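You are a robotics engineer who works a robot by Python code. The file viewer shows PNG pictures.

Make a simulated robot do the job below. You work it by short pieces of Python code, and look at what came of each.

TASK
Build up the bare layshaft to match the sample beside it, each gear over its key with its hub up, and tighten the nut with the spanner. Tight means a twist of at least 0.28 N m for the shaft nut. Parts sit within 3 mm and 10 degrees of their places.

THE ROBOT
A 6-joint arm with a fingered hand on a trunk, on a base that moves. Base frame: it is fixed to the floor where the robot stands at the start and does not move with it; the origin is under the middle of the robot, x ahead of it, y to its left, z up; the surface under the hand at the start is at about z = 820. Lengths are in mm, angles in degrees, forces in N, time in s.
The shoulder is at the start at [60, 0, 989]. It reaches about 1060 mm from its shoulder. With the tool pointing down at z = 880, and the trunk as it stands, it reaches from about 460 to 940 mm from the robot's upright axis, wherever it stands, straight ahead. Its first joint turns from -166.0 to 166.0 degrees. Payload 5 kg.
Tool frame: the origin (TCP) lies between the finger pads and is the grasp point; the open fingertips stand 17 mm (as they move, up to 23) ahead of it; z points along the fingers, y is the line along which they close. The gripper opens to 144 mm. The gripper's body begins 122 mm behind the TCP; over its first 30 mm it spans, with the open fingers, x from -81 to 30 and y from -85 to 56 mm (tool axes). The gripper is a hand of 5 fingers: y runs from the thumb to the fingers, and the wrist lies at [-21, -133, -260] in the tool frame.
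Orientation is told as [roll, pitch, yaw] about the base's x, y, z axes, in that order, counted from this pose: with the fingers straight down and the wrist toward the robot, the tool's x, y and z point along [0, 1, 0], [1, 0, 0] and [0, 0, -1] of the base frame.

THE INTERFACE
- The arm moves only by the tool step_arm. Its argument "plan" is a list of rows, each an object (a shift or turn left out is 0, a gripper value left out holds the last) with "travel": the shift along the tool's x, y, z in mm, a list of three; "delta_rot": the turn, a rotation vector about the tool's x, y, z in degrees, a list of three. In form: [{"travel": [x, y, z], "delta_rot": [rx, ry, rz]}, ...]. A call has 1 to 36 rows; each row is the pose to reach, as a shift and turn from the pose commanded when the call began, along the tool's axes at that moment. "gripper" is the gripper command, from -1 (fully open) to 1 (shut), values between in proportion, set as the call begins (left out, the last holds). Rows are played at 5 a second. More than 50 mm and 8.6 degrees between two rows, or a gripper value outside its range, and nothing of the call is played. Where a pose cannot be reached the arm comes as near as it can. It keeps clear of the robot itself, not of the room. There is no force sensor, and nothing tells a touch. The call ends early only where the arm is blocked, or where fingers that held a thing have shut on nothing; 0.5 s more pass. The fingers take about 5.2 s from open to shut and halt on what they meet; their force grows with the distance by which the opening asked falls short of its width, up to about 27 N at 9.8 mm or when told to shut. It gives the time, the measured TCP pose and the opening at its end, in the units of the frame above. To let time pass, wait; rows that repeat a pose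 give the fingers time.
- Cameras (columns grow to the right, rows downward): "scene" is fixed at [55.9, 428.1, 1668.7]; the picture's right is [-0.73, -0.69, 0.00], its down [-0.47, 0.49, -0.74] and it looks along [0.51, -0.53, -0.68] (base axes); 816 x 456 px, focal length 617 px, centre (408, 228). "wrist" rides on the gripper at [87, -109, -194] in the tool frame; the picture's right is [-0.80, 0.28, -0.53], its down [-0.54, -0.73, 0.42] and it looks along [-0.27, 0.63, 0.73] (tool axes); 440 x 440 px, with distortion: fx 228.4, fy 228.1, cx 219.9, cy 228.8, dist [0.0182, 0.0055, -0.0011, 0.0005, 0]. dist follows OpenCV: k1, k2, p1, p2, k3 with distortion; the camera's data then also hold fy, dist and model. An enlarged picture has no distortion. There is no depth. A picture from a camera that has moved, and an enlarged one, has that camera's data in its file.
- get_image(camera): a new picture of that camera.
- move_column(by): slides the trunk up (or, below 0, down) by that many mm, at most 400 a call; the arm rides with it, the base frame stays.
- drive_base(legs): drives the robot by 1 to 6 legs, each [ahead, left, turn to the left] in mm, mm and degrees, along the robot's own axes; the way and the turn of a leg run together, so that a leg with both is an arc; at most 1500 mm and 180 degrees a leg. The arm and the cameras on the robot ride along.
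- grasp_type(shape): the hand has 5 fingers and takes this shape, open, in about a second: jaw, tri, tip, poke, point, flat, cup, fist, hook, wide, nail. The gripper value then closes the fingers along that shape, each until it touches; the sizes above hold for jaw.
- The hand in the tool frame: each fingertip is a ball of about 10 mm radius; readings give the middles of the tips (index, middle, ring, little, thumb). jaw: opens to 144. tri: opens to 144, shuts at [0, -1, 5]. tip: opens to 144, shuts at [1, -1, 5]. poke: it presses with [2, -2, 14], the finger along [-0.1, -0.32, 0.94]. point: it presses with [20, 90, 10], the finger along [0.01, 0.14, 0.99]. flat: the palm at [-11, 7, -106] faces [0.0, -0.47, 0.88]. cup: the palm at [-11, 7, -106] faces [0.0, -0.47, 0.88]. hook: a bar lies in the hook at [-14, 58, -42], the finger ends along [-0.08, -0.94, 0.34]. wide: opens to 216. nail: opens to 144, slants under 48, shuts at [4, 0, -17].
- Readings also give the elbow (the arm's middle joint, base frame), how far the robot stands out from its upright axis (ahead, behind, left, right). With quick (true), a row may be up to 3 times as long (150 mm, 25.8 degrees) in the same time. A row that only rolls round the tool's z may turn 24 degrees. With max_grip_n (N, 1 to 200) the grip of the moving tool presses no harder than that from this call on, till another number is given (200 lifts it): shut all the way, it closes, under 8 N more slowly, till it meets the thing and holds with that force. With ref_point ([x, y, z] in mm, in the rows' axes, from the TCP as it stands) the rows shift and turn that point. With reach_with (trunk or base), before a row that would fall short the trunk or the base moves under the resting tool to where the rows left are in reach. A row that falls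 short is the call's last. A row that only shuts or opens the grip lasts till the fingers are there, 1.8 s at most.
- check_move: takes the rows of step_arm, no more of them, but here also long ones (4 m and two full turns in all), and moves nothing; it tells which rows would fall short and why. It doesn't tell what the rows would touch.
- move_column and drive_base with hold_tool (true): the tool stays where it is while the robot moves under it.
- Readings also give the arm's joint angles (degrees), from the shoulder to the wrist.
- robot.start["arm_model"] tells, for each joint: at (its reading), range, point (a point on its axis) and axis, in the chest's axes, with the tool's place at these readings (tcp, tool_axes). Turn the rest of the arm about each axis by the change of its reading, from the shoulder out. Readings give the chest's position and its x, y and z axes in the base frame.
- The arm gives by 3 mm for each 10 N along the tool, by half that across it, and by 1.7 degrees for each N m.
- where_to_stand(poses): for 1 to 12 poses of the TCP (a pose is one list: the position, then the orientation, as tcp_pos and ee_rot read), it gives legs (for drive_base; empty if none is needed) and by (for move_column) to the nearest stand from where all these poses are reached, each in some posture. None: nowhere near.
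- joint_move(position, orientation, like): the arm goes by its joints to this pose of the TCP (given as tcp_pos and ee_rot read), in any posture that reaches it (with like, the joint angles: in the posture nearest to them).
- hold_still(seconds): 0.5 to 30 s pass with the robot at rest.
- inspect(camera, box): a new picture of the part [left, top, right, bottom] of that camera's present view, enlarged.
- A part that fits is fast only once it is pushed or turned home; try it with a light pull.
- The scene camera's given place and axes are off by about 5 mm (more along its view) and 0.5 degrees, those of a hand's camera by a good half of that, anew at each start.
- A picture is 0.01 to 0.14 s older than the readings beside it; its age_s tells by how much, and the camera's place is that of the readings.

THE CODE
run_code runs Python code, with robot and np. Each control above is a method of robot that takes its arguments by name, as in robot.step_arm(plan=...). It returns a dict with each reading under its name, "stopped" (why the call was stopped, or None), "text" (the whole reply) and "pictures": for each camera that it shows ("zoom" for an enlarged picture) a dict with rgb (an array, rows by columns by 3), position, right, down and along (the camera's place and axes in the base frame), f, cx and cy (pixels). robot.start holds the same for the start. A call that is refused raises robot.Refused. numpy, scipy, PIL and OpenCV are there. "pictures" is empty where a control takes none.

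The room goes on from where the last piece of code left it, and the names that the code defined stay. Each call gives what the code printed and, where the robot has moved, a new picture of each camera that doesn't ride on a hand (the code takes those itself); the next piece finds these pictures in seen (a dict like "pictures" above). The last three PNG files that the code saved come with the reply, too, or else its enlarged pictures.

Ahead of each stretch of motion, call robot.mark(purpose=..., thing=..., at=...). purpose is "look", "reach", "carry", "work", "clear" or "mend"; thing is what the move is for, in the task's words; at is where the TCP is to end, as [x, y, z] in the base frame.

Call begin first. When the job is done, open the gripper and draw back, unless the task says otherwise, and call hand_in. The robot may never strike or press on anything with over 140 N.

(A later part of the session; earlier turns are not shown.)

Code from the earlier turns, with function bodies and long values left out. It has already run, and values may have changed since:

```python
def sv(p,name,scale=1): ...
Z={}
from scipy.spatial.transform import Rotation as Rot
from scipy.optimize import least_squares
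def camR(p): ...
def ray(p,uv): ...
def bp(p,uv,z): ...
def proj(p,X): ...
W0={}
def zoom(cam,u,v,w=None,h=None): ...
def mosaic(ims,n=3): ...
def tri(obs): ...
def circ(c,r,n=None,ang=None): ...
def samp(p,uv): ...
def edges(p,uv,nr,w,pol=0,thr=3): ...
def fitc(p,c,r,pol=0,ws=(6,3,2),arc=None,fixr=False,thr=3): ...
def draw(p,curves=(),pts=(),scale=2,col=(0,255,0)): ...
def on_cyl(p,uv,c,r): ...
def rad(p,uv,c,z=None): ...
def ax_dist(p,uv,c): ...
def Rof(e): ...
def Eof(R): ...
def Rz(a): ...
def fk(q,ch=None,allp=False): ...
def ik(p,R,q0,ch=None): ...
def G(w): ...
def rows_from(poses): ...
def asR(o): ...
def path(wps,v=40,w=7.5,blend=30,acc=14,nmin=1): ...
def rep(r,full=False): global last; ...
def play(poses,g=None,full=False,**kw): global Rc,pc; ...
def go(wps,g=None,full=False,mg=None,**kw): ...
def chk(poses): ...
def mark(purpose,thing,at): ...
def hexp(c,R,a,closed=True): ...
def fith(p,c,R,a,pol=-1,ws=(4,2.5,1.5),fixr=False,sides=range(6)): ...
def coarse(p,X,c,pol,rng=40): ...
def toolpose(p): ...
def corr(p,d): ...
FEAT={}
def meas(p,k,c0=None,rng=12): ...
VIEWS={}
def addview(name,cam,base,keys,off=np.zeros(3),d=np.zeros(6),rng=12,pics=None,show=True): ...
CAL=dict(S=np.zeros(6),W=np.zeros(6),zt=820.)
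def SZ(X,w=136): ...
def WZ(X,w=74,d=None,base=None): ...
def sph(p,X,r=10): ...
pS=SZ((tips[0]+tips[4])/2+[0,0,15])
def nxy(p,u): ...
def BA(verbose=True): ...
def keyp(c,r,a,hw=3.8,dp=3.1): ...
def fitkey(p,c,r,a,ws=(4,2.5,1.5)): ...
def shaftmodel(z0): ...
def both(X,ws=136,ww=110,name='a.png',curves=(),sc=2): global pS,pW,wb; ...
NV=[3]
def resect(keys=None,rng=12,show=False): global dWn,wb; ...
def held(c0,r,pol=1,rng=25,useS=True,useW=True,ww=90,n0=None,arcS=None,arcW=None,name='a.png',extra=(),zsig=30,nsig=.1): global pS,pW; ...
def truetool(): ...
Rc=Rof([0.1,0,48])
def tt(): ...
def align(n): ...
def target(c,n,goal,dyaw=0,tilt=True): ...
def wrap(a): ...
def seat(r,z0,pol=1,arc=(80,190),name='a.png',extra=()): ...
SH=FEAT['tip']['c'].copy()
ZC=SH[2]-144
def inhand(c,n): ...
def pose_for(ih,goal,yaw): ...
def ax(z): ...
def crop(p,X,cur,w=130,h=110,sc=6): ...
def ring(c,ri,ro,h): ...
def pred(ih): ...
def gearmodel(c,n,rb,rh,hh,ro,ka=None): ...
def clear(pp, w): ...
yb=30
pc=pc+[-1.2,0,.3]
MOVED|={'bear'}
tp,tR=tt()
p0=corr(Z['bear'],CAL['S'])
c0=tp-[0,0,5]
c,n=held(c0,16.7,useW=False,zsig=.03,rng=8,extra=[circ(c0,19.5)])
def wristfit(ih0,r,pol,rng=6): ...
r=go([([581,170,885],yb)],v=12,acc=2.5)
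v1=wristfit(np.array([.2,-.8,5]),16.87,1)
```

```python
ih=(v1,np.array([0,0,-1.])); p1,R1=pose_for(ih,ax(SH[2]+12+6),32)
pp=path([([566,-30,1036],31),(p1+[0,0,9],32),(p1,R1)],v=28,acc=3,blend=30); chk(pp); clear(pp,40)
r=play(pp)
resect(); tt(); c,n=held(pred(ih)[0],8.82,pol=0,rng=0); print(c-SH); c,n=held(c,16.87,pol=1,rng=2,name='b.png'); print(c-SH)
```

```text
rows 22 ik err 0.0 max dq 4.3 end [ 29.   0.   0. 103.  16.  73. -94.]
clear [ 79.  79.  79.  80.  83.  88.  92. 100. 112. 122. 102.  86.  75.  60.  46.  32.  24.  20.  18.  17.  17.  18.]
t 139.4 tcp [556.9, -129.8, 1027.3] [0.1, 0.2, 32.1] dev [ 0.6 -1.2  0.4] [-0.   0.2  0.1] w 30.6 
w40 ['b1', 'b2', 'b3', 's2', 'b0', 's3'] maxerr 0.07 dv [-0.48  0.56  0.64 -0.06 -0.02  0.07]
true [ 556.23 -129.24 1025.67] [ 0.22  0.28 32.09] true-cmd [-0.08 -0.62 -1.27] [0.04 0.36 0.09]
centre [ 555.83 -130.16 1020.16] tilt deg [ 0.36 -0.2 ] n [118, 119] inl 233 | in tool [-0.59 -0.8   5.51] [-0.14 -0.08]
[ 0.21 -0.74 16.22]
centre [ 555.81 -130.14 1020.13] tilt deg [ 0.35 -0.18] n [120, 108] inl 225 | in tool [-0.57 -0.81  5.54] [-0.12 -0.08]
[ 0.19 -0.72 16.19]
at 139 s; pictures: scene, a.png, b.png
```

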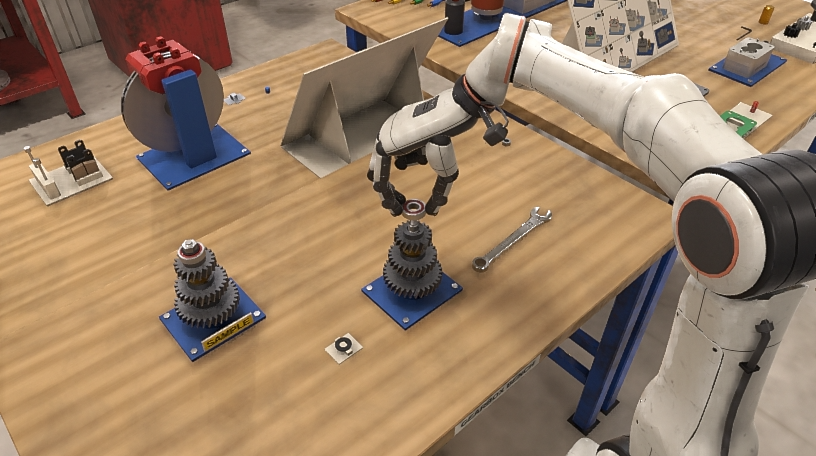

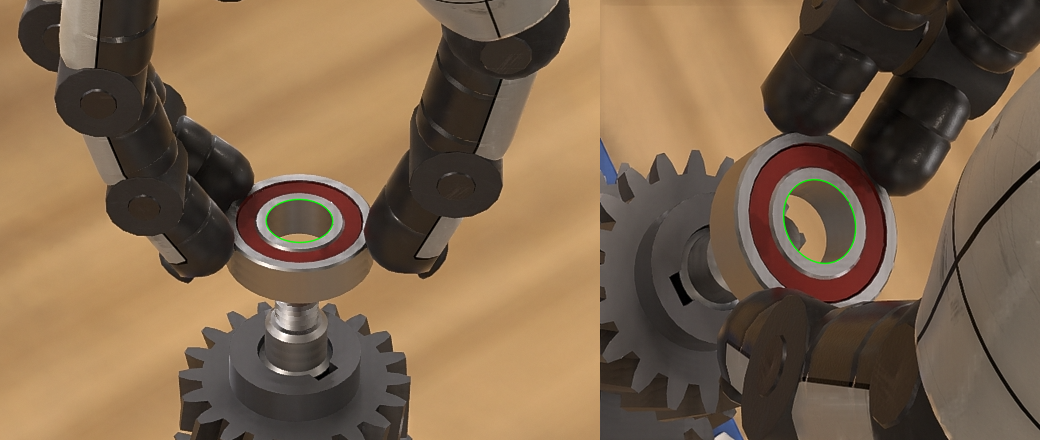

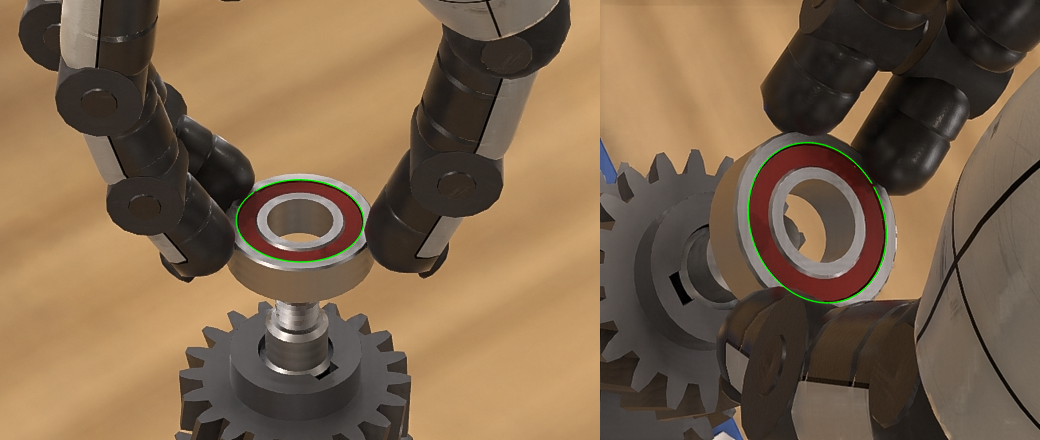

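```python
ih=inhand(c,n); p1,R1=target(c,n,ax(ZC+128+12),0,tilt=False)
r=go([([p1[0],p1[1],pc[2]-3],R1),(p1,R1)],v=6,acc=2,blend=2)
resect(); tt(); c,n=held(pred(ih)[0],16.87,pol=1,rng=2,name=None); print(c-ax(ZC+12))
```

```text
t 141.0 tcp [556.5, -127.4, 1006.1] [0.1, 0.3, 32.1] dev [ 0.4  0.5 -0.7] [-0.1  0.3  0.1] w 30.6 
w41 ['b1', 'b2', 'b3', 's2', 's3'] maxerr 0.04 dv [ 0.08 -0.42 -0.48  0.03  0.    0.05]
true [ 556.18 -128.14 1005.89] [ 0.27  0.25 32.08] true-cmd [ 0.06 -0.24 -0.86] [0.1  0.36 0.08]
centre [ 555.66 -128.99 1000.72] tilt deg [ 0.54 -0.18] n [120, 107] inl 219 | in tool [-0.46 -0.87  5.17] [-0.16  0.11]
[  0.04   0.44 128.78]
at 141 s; pictures: scene, 598_zoom.png, 599_zoom.png, 600_zoom.png
```

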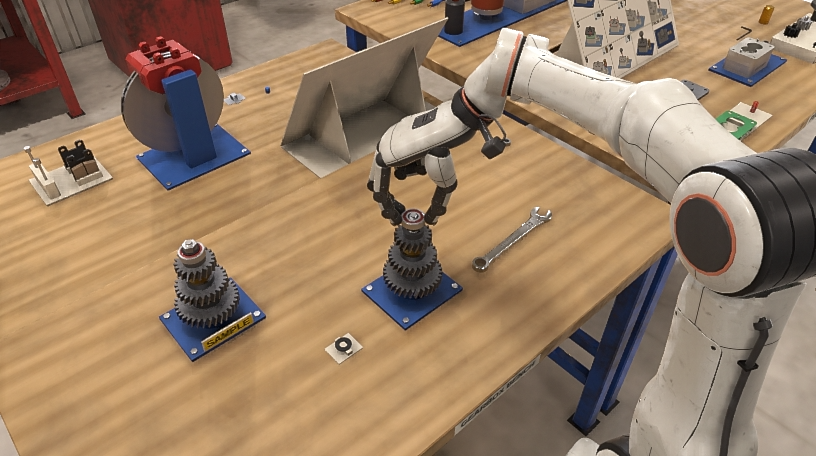

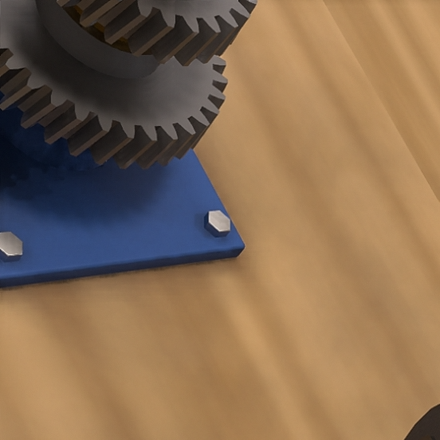

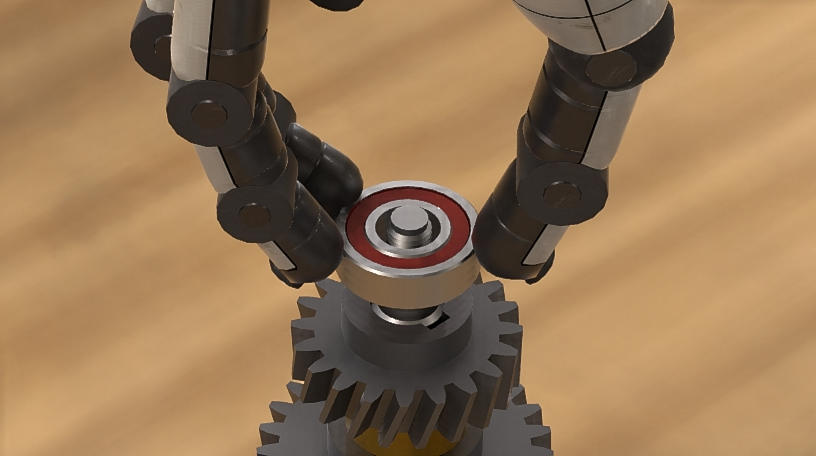

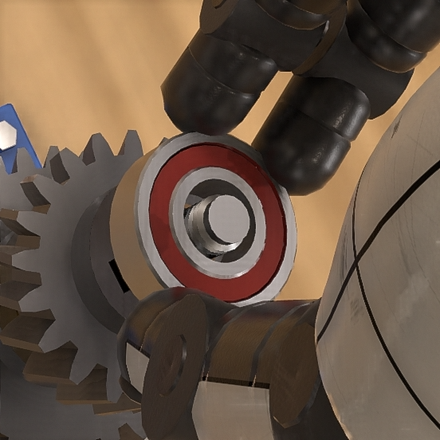

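```python
ih=inhand(c,n); p1,R1=target(c,n,ax(ZC+112.8+12)+[0,.1,0],0,tilt=False)
r=go([([p1[0],p1[1],pc[2]-1],R1),(p1,R1)],v=3,acc=1,blend=1)
resect(); tt(); c,n=held(ax(ZC+126.3),16.87,pol=1,rng=10); print(c-ax(ZC+12))
```

```text
t 142.9 tcp [556.7, -128.7, 991.7] [0.1, 0.1, 32.2] dev [ 0.6 -0.5  0.9] [0.  0.1 0.2] w 31.5 
w42 ['b1', 'b2', 'b3', 's2', 's3'] maxerr 0.04 dv [ 0.31 -0.85  0.37  0.01 -0.02  0.05]
true [ 556.41 -128.37  991.3 ] [ 0.2   0.24 32.1 ] true-cmd [ 0.33 -0.13  0.53] [0.04 0.31 0.1 ]
centre [ 555.68 -129.54  986.55] tilt deg [ 0.45 -1.25] n [110, 102] inl 177 | in tool [-0.61 -1.23  4.76] [-1.11 -0.52]
[  0.06  -0.11 114.6 ]
at 143 s; pictures: scene, a.png
```

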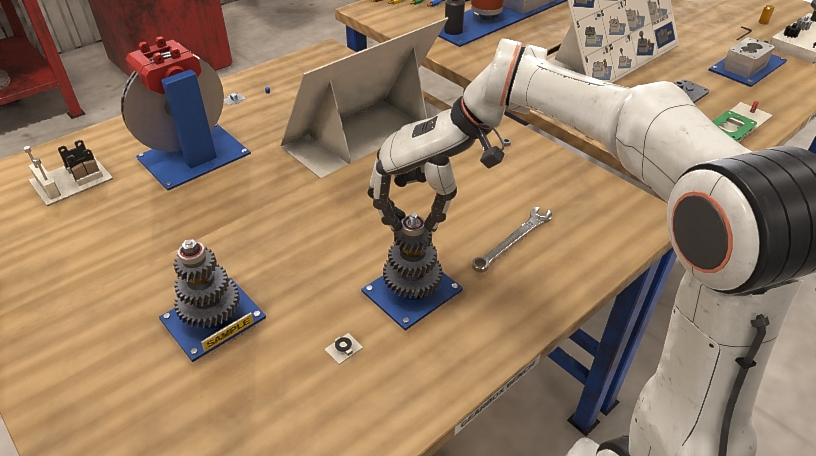

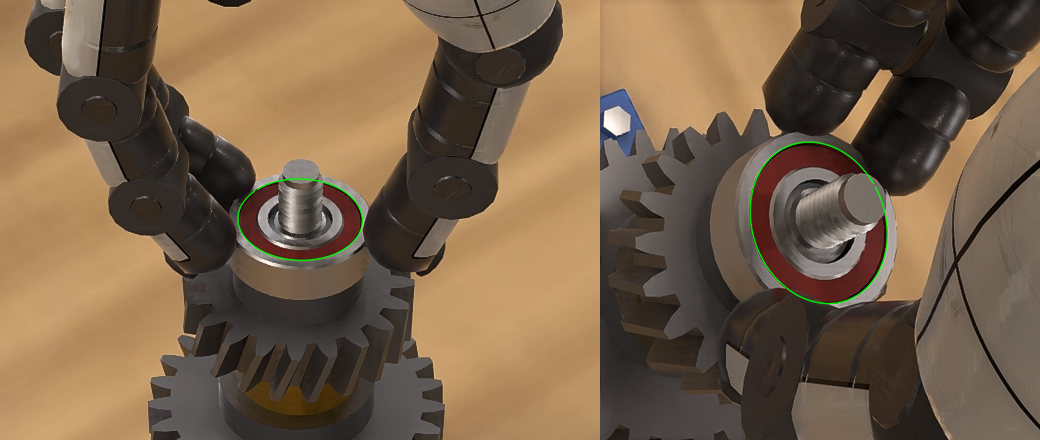

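```python
mark('clear','bearing',ax(1035))
r=play([(pc,Rc)],g=G(48),max_grip_n=200)
r=go([([pc[0],pc[1],1034],36)],v=30,acc=10)
resect(); c,n=held(ax(ZC+126.3),16.87,pol=1,rng=3,name=None); print(c-ax(ZC+12))
pa=corr(Z['wash'],CAL['S']); pb=corr(W0['wash'],CAL['W']+VIEWS['w0']['d'])
for nm,ua,ub in [('base c',(596,481),(189,160)),('base c2',(771,657),(121,249)),('base c3',(1056,459),(233,315)),('base c4',(880,289),(293,224)),('ridge',(872,531),(175,269)),('ridge',(931,493),(200,283))]:
    print(nm,tri([(pa,np.array(ua)/2),(pb,ub)]))
cw=tri([(pa,np.array((820,418))/2),(pb,(215,232))])[0]; print(cw)
pw=WZ(cw,74,d=dWn,base=wb); sv(np.hstack([draw(pw,[circ(cw,13.9),circ(cw,6.5)]),draw(pb,[circ(cw,13.9),circ(cw,6.5)])]),'a.png'); sv(crop(pa,cw,[circ(cw,13.9),circ(cw,6.5),circ(cw-[0,0,3],13.9)],160,150,6),'b.png')
```

```text
t 144.4 tcp [555.9, -128.5, 990.2] [0.1, 0.3, 32.2] dev [-0.2 -0.3 -0.6] [-0.1  0.3  0.2] w 46.7 
t 145.8 tcp [557.1, -127.5, 1033.1] [-0.2, -0.3, 35.9] dev [ 1.   0.7 -0.9] [ 0.  -0.4 -0.1] w 46.9 
w43 ['b1', 'b2', 'b3', 's2', 'b0', 's3'] maxerr 0.06 dv [ 0.49 -0.57 -0.3  -0.    0.05 -0.03]
centre [ 555.58 -129.91  985.97] tilt deg [-0.01 -0.11] n [110, 106] inl 205 | in tool [-0.71 -1.79 47.3 ] [-0.18  0.19]
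[ -0.04  -0.49 114.03]
base c (array([572.79,  64.46, 821.58]), array([[-0.08, -0.08, -0.01],
       [ 0.08,  0.08,  0.01]]))
base c2 (array([533.67,  68.03, 822.41]), array([[ 0.2 ,  0.21,  0.02],
       [-0.2 , -0.21, -0.02]]))
base c3 (array([529.58,  18.64, 821.68]), array([[ 0.07,  0.08,  0.  ],
       [-0.07, -0.08, -0.  ]]))
base c4 (array([568.12,  15.74, 822.57]), array([[ 0.,  0.,  0.],
       [-0., -0., -0.]]))
ridge (array([534.35,  47.7 , 829.71]), array([[-0.12, -0.13, -0.01],
       [ 0.12,  0.13,  0.01]]))
ridge (array([534.11,  36.84, 827.75]), array([[-0.27, -0.3 , -0.01],
       [ 0.27,  0.3 ,  0.01]]))
[550.74  42.11 834.35]
at 146 s; pictures: scene, a.png, b.png
```

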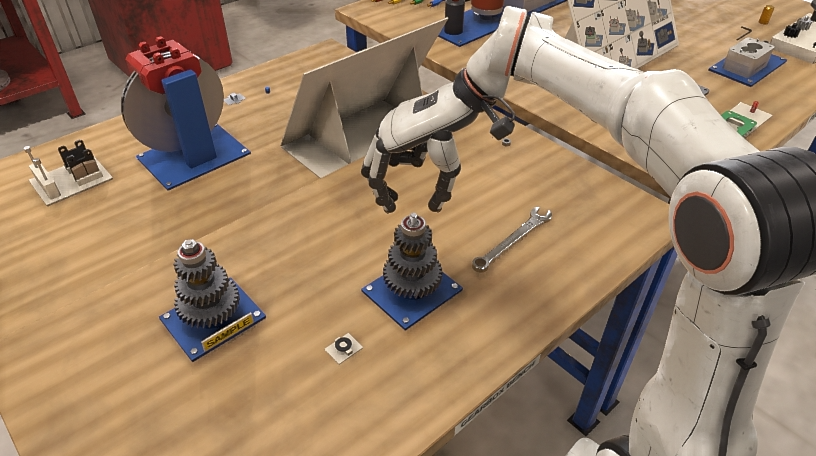

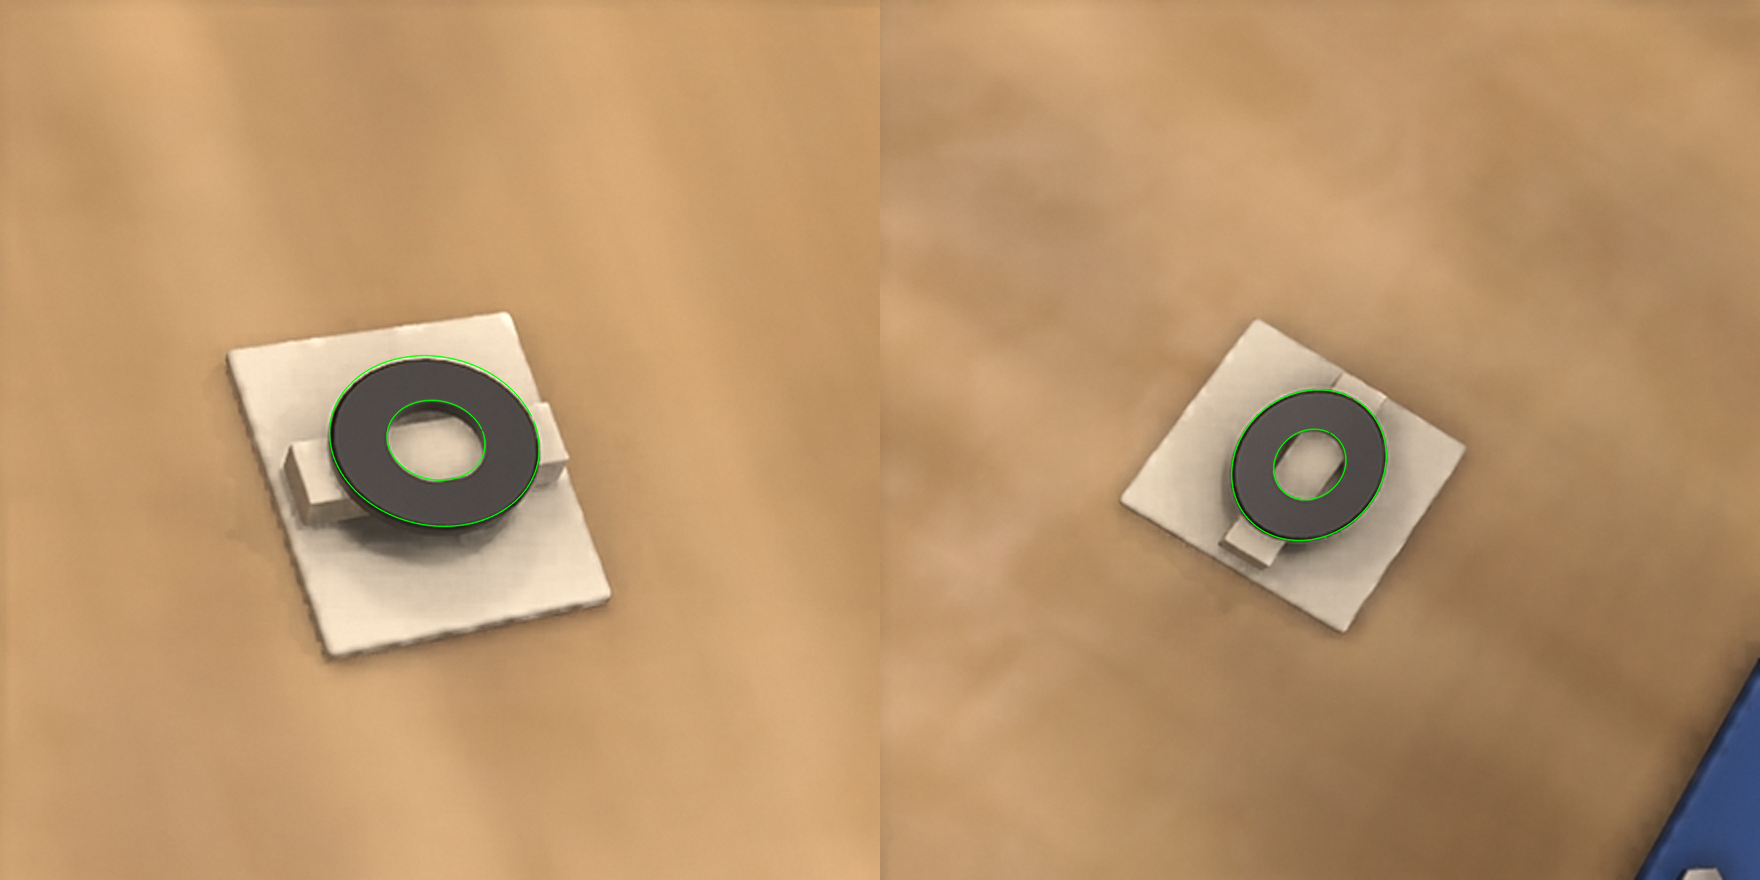

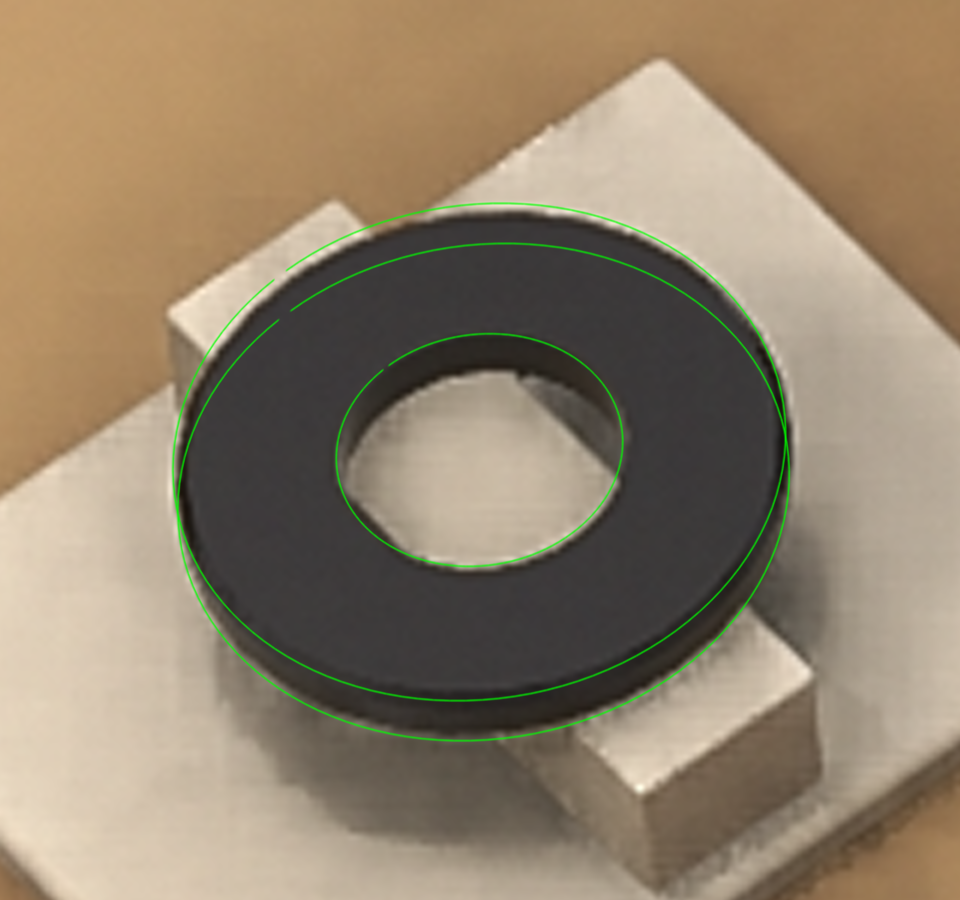

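```python
cw=np.array([550.85,42.0,834.0]); FEAT['wash']=dict(t='c',c=cw.copy(),r=6.5,pol=-1); MOVED|={'wash'}
yw=85; tg=np.array([cw[0],cw[1],841.5])+asR(yw)[:,1]*1.5; mark('reach','washer',tg-[0,0,2])
pp=path([([555,-70,1036],48),(tg+[0,0,90],yw),(tg,yw)],v=42,acc=10,blend=25); chk(pp); clear(pp,46)
r=play(pp,g=G(36)); print(r['fingertips'])
resect(); tp,tR=tt(); print(tR.T@(cw-tp)); both(cw,ww=90,sc=2)
```

```text
rows 13 ik err 0.0 max dq 6.0 end [  10.   19.    0.  107.   20.   77. -139.]
clear [23. 20. 23. 31. 34. 40. 55. 67. 78. 72. 64. 62. 62.]
t 148.8 tcp [551.1, 42.2, 841.0] [0.1, 0.0, 85.0] dev [ 0.1 -1.3 -0.5] [ 0.   0.1 -0. ] w 34.3 
[[12.0, 28.4, 6.6], [-13.0, 27.8, 5.6], [-35.6, -9.9, -77.9], [-52.7, -12.1, -87.5], [0.6, -29.0, 4.5]]
w44 ['b2'] maxerr 0.01 dv [ 0.8  -0.47  0.73  0.06  0.06 -0.02]
true [551.58  43.42 840.36] [-0.03 -0.01 85.07] true-cmd [ 0.6  -0.08 -1.14] [ 0.01 -0.03  0.07]
[ 0.61 -1.48  6.36]
at 149 s; pictures: scene, a.png
```

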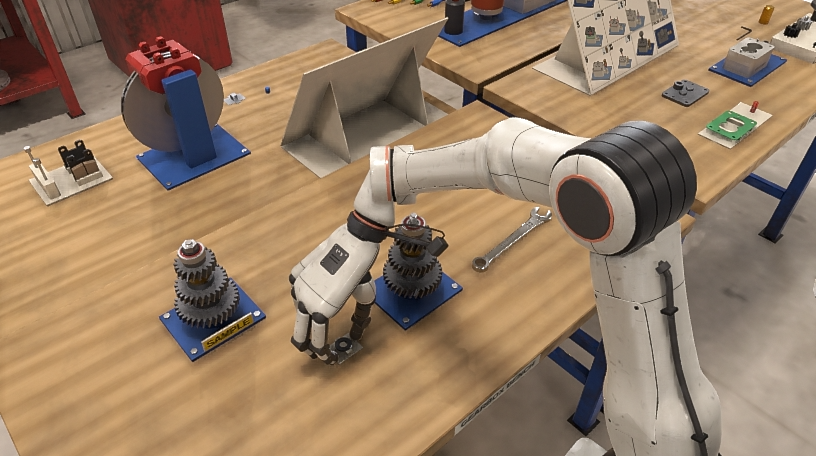

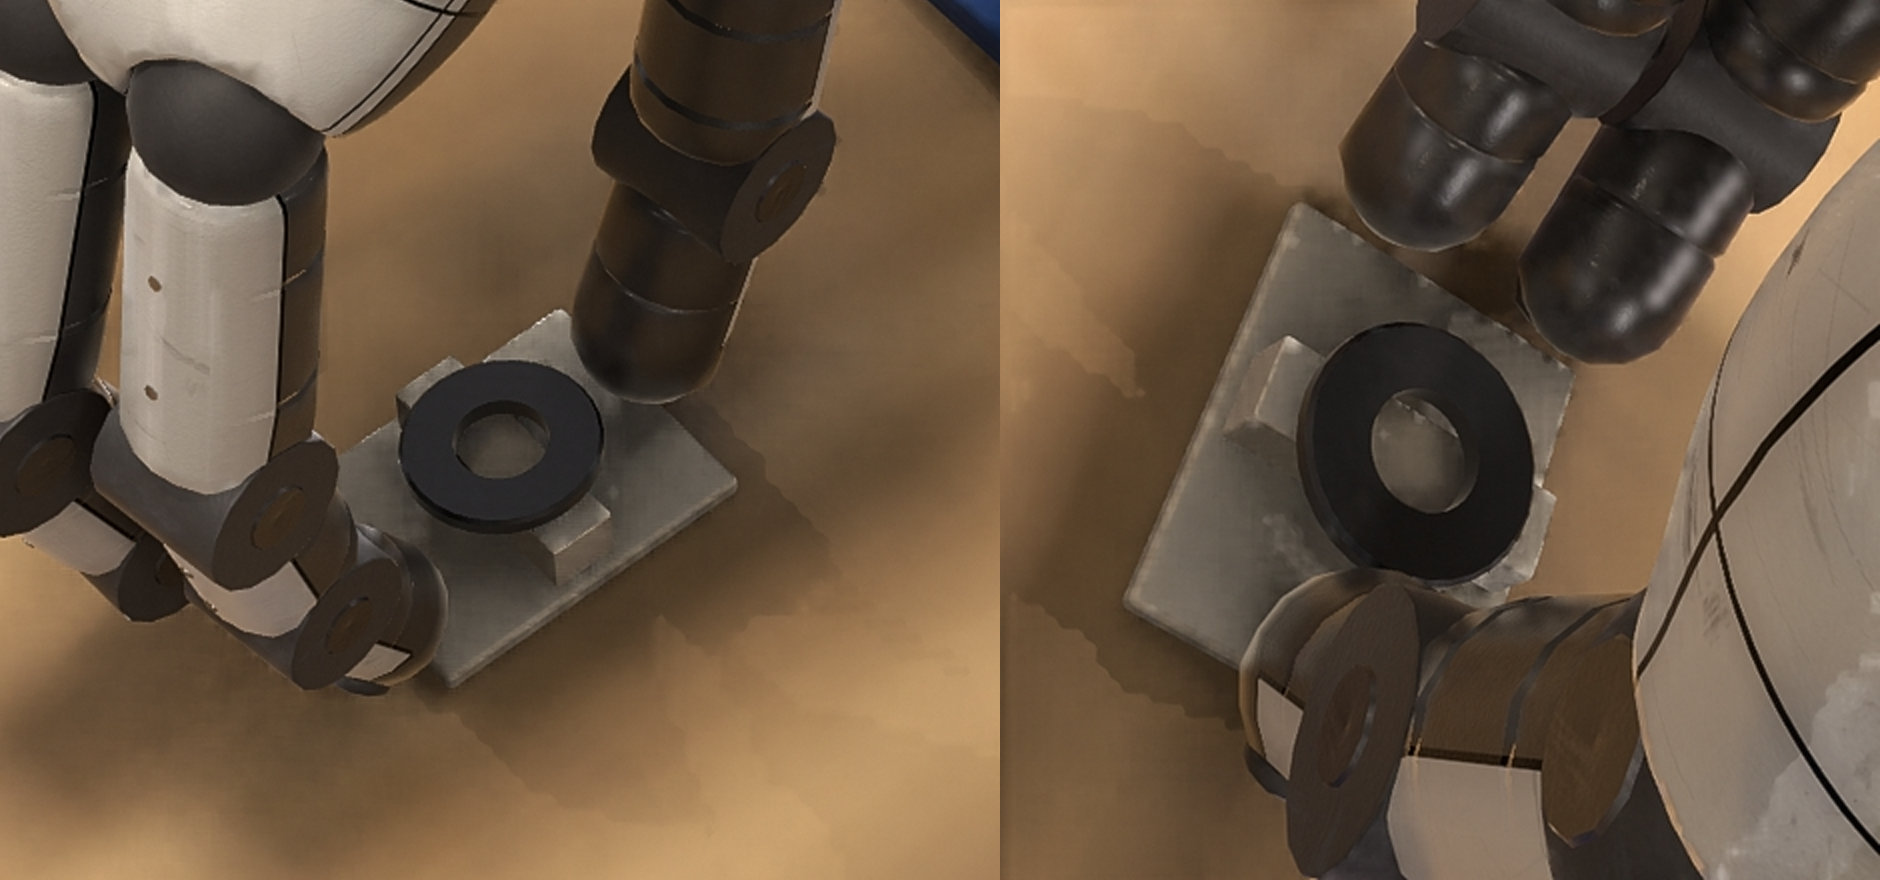

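```python
Fa=fitc(pa,cw,6.5,0,ws=(2,1.5,1.5),arc=(40,220),fixr=True); Fb=fitc(pw,cw,6.5,0,ws=(2,1.5,1.5),arc=(150,330),fixr=True)
cw,e=tri([(pa,proj(pa,Fa['c'])),(pw,proj(pw,Fb['c']))]); print(cw,e[0]); FEAT['wash']['c']=cw
def addobs(k,F):
    global dWn
    V=VIEWS['w%d'%(NV[0]-1)]; p=F['p']; V['obs'][k]=nxy(p,proj(p,F['c'])); o0,R_=np.asarray(wb['position'],float),camR(wb)
    X=np.array([FEAT[k]['c'] for k in V['obs']]); xy=np.array(list(V['obs'].values()))
    def f(dv):
        d=CAL['W']+dv; c=(X-o0-R_@d[:3])@(R_@Rot.from_rotvec(np.radians(d[3:])).as_matrix())
        return np.r_[((c[:,:2]/c[:,2:]-xy)*c[:,2:]).ravel()/.06,dv/[.8,.8,.8,.08,.08,.08]]
    s=least_squares(f,np.zeros(6)); V['d']=s.x; dWn=CAL['W']+s.x; print(s.x,s.fun[:-6]*.06)
F=fitc(WZ(cw,74,d=dWn,base=wb),cw,6.5,0,ws=(5,3,1.5),arc=(136,316),fixr=True); print(F['c'],F['n']); addobs('wash',F); tp,tR=tt(); print(tR.T@(cw-tp))
```

```text
[550.78  41.92 833.99] [0.03 0.01 0.01]
[550.42  41.8  833.99] 79
[ 1.01 -0.75  0.52  0.    0.1   0.07] [-0.02 -0.02  0.03  0.01]
true [551.74  43.35 840.73] [-0.03 -0.01 84.95] true-cmd [ 0.75 -0.14 -0.77] [ 0.01 -0.03 -0.05]
[ 0.83 -1.51  6.73]
at 149 s; pictures: 638_zoom.png
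```

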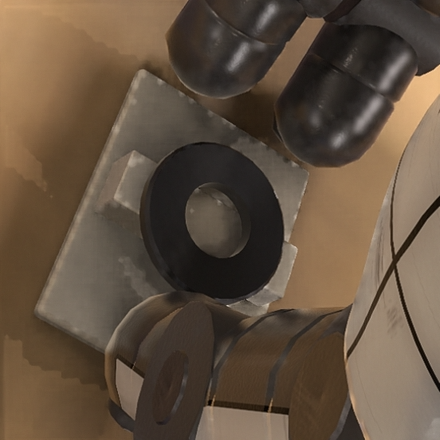

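```python
p1=pc+[-.7,-.3,-1.25]
r=play([(p1,Rc)]*4,g=1,max_grip_n=5); print(r['fingertips'])
resect(); tp,tR=tt(); both(cw,ww=90,sc=2)
```

```text
t 150.0 tcp [549.0, 43.4, 840.3] [0.0, 0.1, 85.0] dev [-1.3  0.2  0.1] [-0.1  0.  -0. ] w 19.5 
[[12.1, 20.6, 6.5], [-12.9, 16.7, 4.7], [-34.7, -9.6, -82.1], [-51.0, -11.3, -90.8], [-0.4, -21.7, 3.1]]
w45 ['b2'] maxerr 0.01 dv [ 0.73 -0.76  1.04  0.09  0.06 -0.01]
true [550.76  42.76 840.22] [-0.    0.07 85.02] true-cmd [ 0.48 -0.43 -0.03] [-0.07  0.    0.02]
at 150 s; pictures: scene, a.png
```

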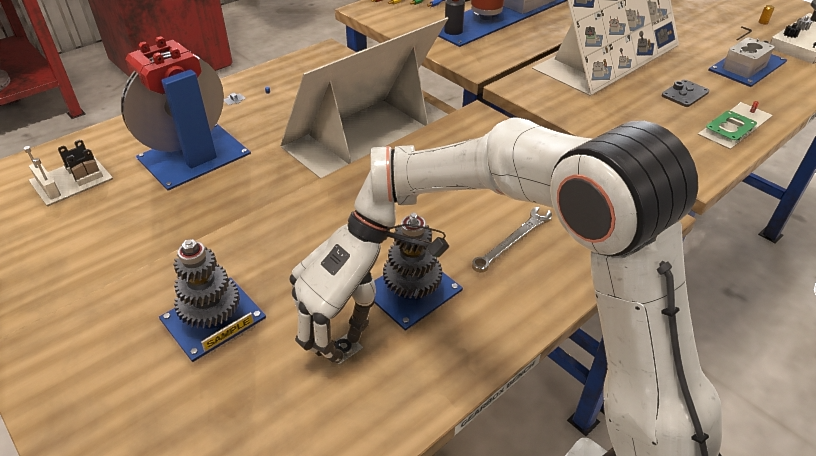

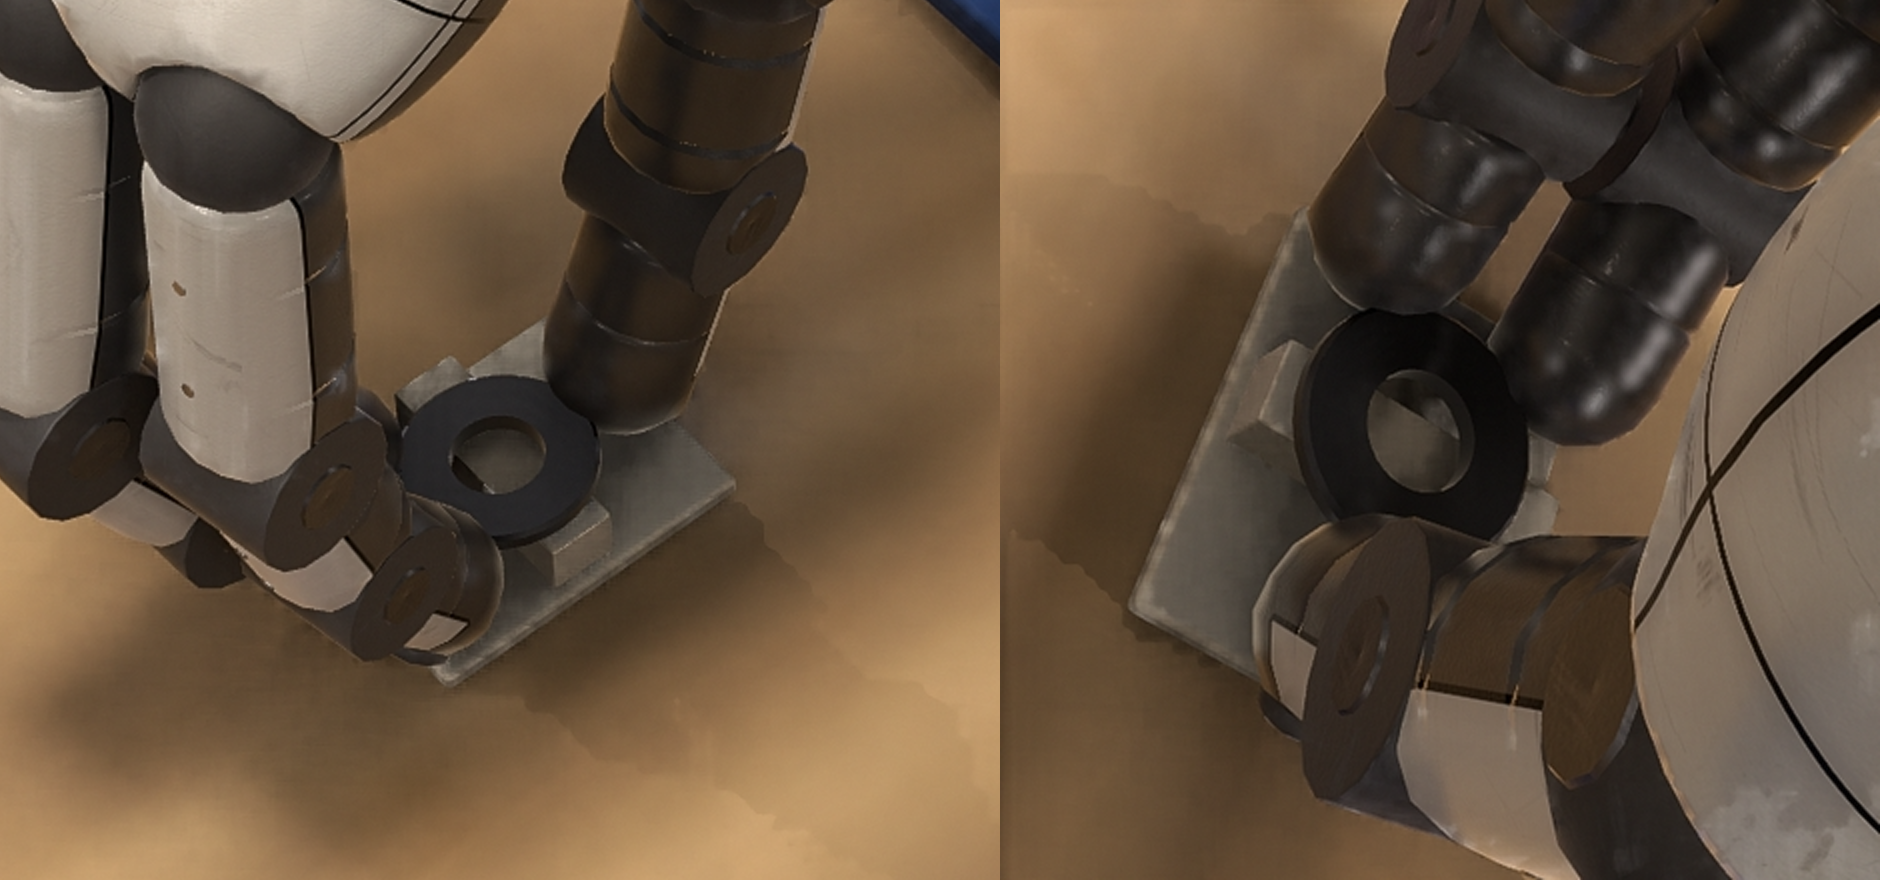

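```python
c,n=held(cw+[-1,1.5,0],6.5,pol=0,rng=0,name=None)
mark('carry','washer',ax(ZC+143))
r=play([(pc,Rc)]*2+path([(pc+[0,0,6],None)],v=2,acc=1)); print(r['fingertips'])
resect(); tp,tR=tt(); both(cw+[0,0,5],ww=90,sc=2)
```

```text
centre [549.09  43.89 834.1 ] tilt deg [-0.97 -0.8 ] n [113, 120] inl 209 | in tool [1.77 0.99 6.11] [ 0.89 -0.95]
t 152.1 tcp [550.6, 42.4, 847.1] [0.1, 0.0, 85.0] dev [ 0.3 -0.8  0.9] [ 0.   0.1 -0. ] w 17.6 
[[12.1, 16.7, 5.2], [-13.0, 15.6, 3.7], [-34.6, -7.9, -87.6], [-52.1, -10.2, -94.6], [0.8, -16.2, 2.5]]
w46 ['b2', 's3'] maxerr 0.01 dv [ 0.31 -0.64  0.1   0.04  0.12 -0.  ]
true [552.31  43.41 845.36] [ 0.13 -0.05 84.98] true-cmd [ 2.03  0.21 -0.89] [ 0.06  0.13 -0.02]
at 152 s; pictures: scene, a.png
```

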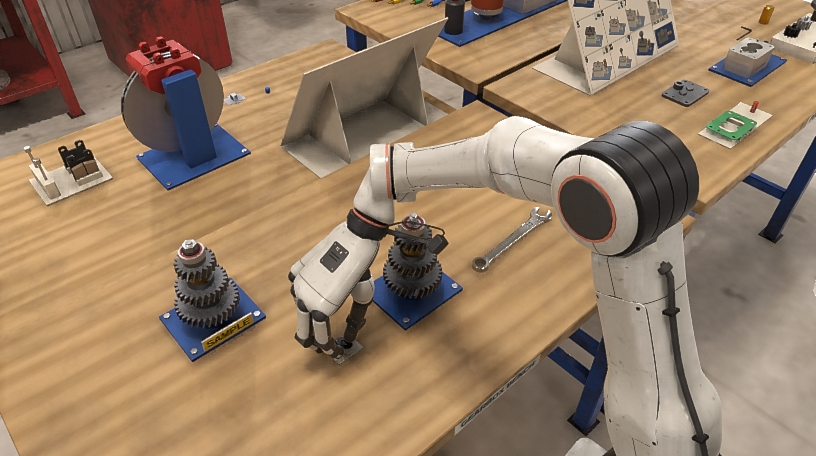

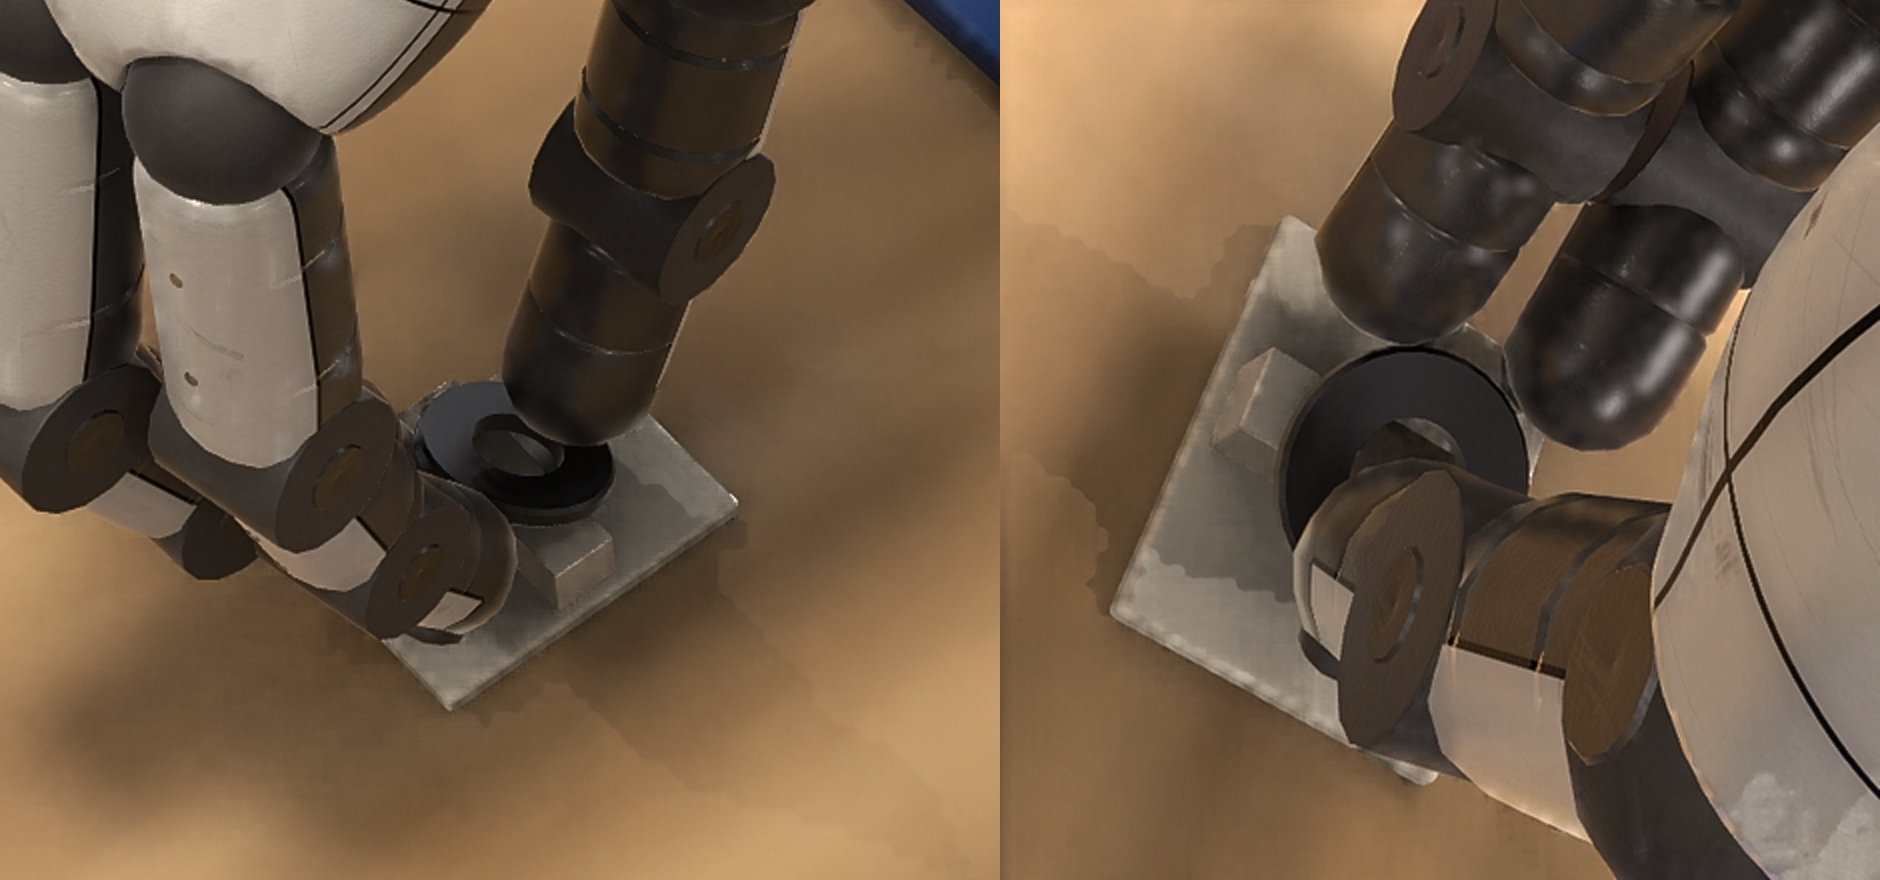

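```python
def fit3(obs,x0):
    def f(x):
        n=np.r_[x[3:5],1]; n=n/np.linalg.norm(n); res=[]
        for p,uv,r_,dz in obs:
            d=ray(p,uv); o=p['position']; c=x[:3]+n*dz; Y=o+d*(((c-o)@n)/(d@n))[:,None]; res.append(np.linalg.norm(Y-c,axis=1)-r_)
        return np.concatenate(res)
    s=least_squares(f,x0); n=np.r_[s.x[3:5],1]; return s.x[:3],n/np.linalg.norm(n),s.fun
uS=lambda L:np.array(L)/2+[158,8]; uW=lambda L:(np.array(L)-[1000,0])/2
c,n,e=fit3([(pS,uS([(473,430),(490,414),(563,460),(545,476),(500,466)]),6.5,0),(pS,uS([(417,425),(445,388),(485,381),(613,472)]),13.7,-.5),(pW,uW([(1350,472),(1375,432),(1420,417),(1455,437),(1466,466)]),6.5,0),(pW,uW([(1410,346),(1480,367),(1527,440),(1330,375)]),13.7,-.5)],np.r_[cw+[0,0,3],0,-.3])
print(c,c-cw,np.degrees(n[:2]),e.round(1))
sv(np.hstack([draw(pS,[circ(c,13.7,n),circ(c,6.5,n)])[16:896,316:1316],draw(pW,[circ(c,13.7,n),circ(c,6.5,n)])]),'a.png')
```

```text
[550.81  38.64 834.73] [ 0.04 -3.28  0.73] [ -4.33 -24.1 ] [ 0.2  0.2 -0.2 -0.  -0.4  0.7  0.3 -0.1 -0.1  0.4  0.  -0.  -0.2 -0.5  0.1 -0.  -0.3  0.5]
at 152 s; pictures: a.png
```

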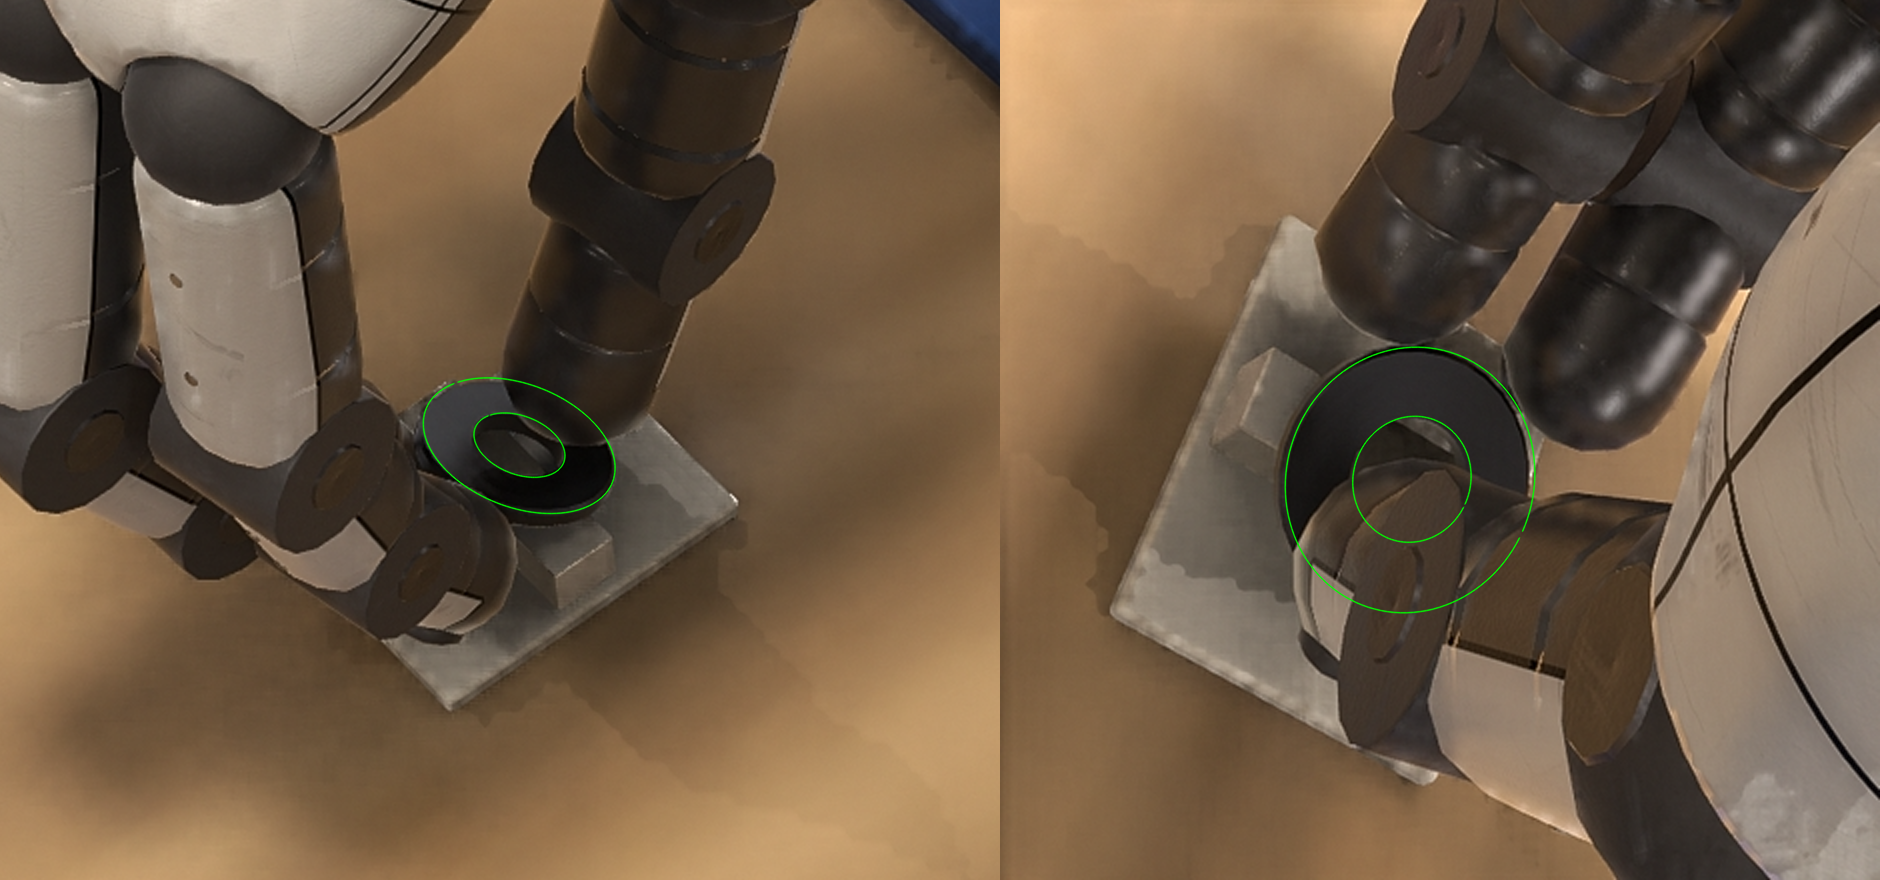

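```python
mark('mend','washer',pc)
r=play([(pc,Rc)],g=G(30)); print(r['fingertips'])
resect(); c,n=held(cw+[0,-2,0],6.5,pol=0,rng=0); print(c-cw)
```

```text
t 153.1 tcp [550.5, 42.4, 847.0] [0.0, 0.0, 85.0] dev [ 0.2 -0.8  0.8] [ 0.  0. -0.] w 30.0 
[[12.9, 25.0, 5.8], [-13.1, 24.8, 5.8], [-35.3, -9.9, -79.6], [-51.8, -12.4, -88.2], [0.4, -26.0, 3.8]]
w47 ['b2', 's3'] maxerr 0.01 dv [ 0.27 -0.65  0.08  0.04  0.12 -0.  ]
centre [550.88  40.18 833.29] tilt deg [-8.29 -1.15] n [44, 36] inl 44 | in tool [ 1.05 -3.35 12.01] [ 8.19 -1.79]
[ 0.1  -1.75 -0.7 ]
at 153 s; pictures: scene, a.png
```

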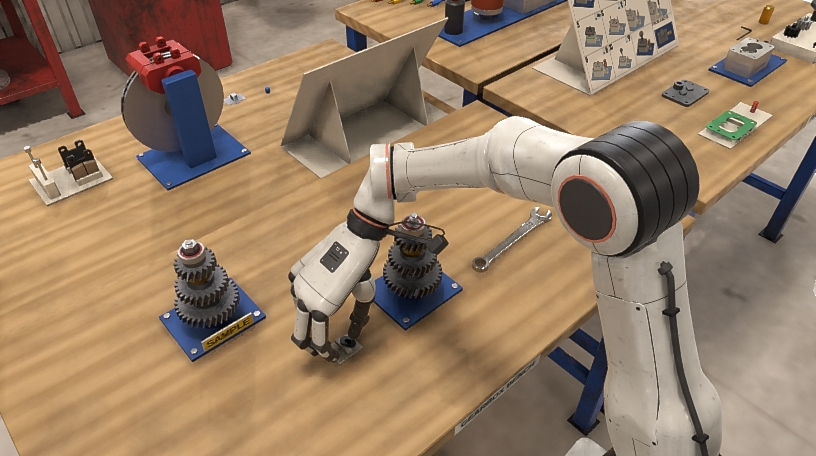

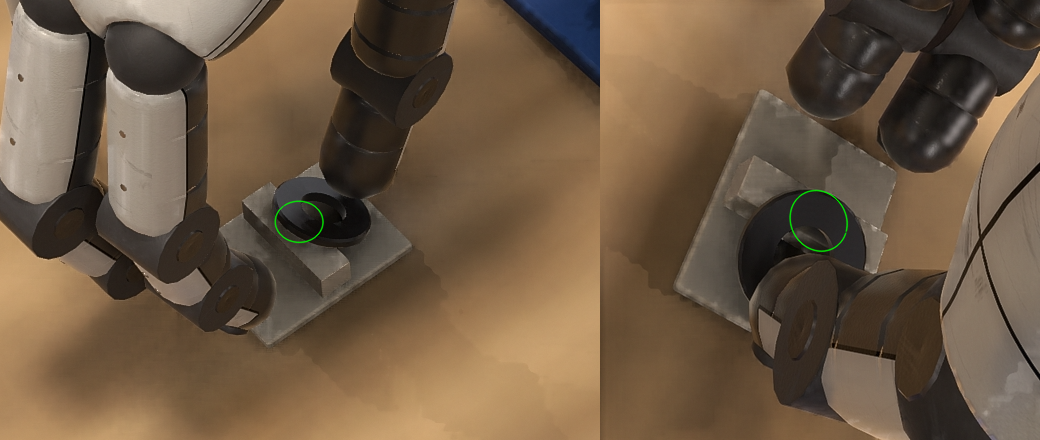

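```python
mark('mend','washer',[551,33,870])
r=go([([pc[0],pc[1],856],None),([550,33,872],None)],v=12,acc=5,blend=5)
resect(); both(cw+[0,-10,-3],ww=74,sc=2)
r=robot.grasp_type(shape='nail'); rep(r); print(r['fingertips'])
```

```text
t 154.6 tcp [550.1, 34.5, 872.4] [0.0, 0.0, 85.0] dev [0.1 1.5 0.4] [ 0.  0. -0.] w 29.9 
s2 fail
w48 ['b1', 'b2', 's3'] maxerr 0.1 dv [ 0.94 -1.41  1.16  0.04  0.01  0.  ]
t 155.5 tcp [550.1, 34.4, 872.2] [0.0, 0.0, 85.0] dev [0.1 1.4 0.2] [ 0.  0. -0.] w 130.9 
[[1.4, 81.3, 3.8], [-12.9, -6.6, -62.3], [-35.3, -9.9, -79.6], [-51.8, -12.4, -88.2], [-0.2, -80.1, 3.2]]
at 156 s; pictures: scene, a.png
```

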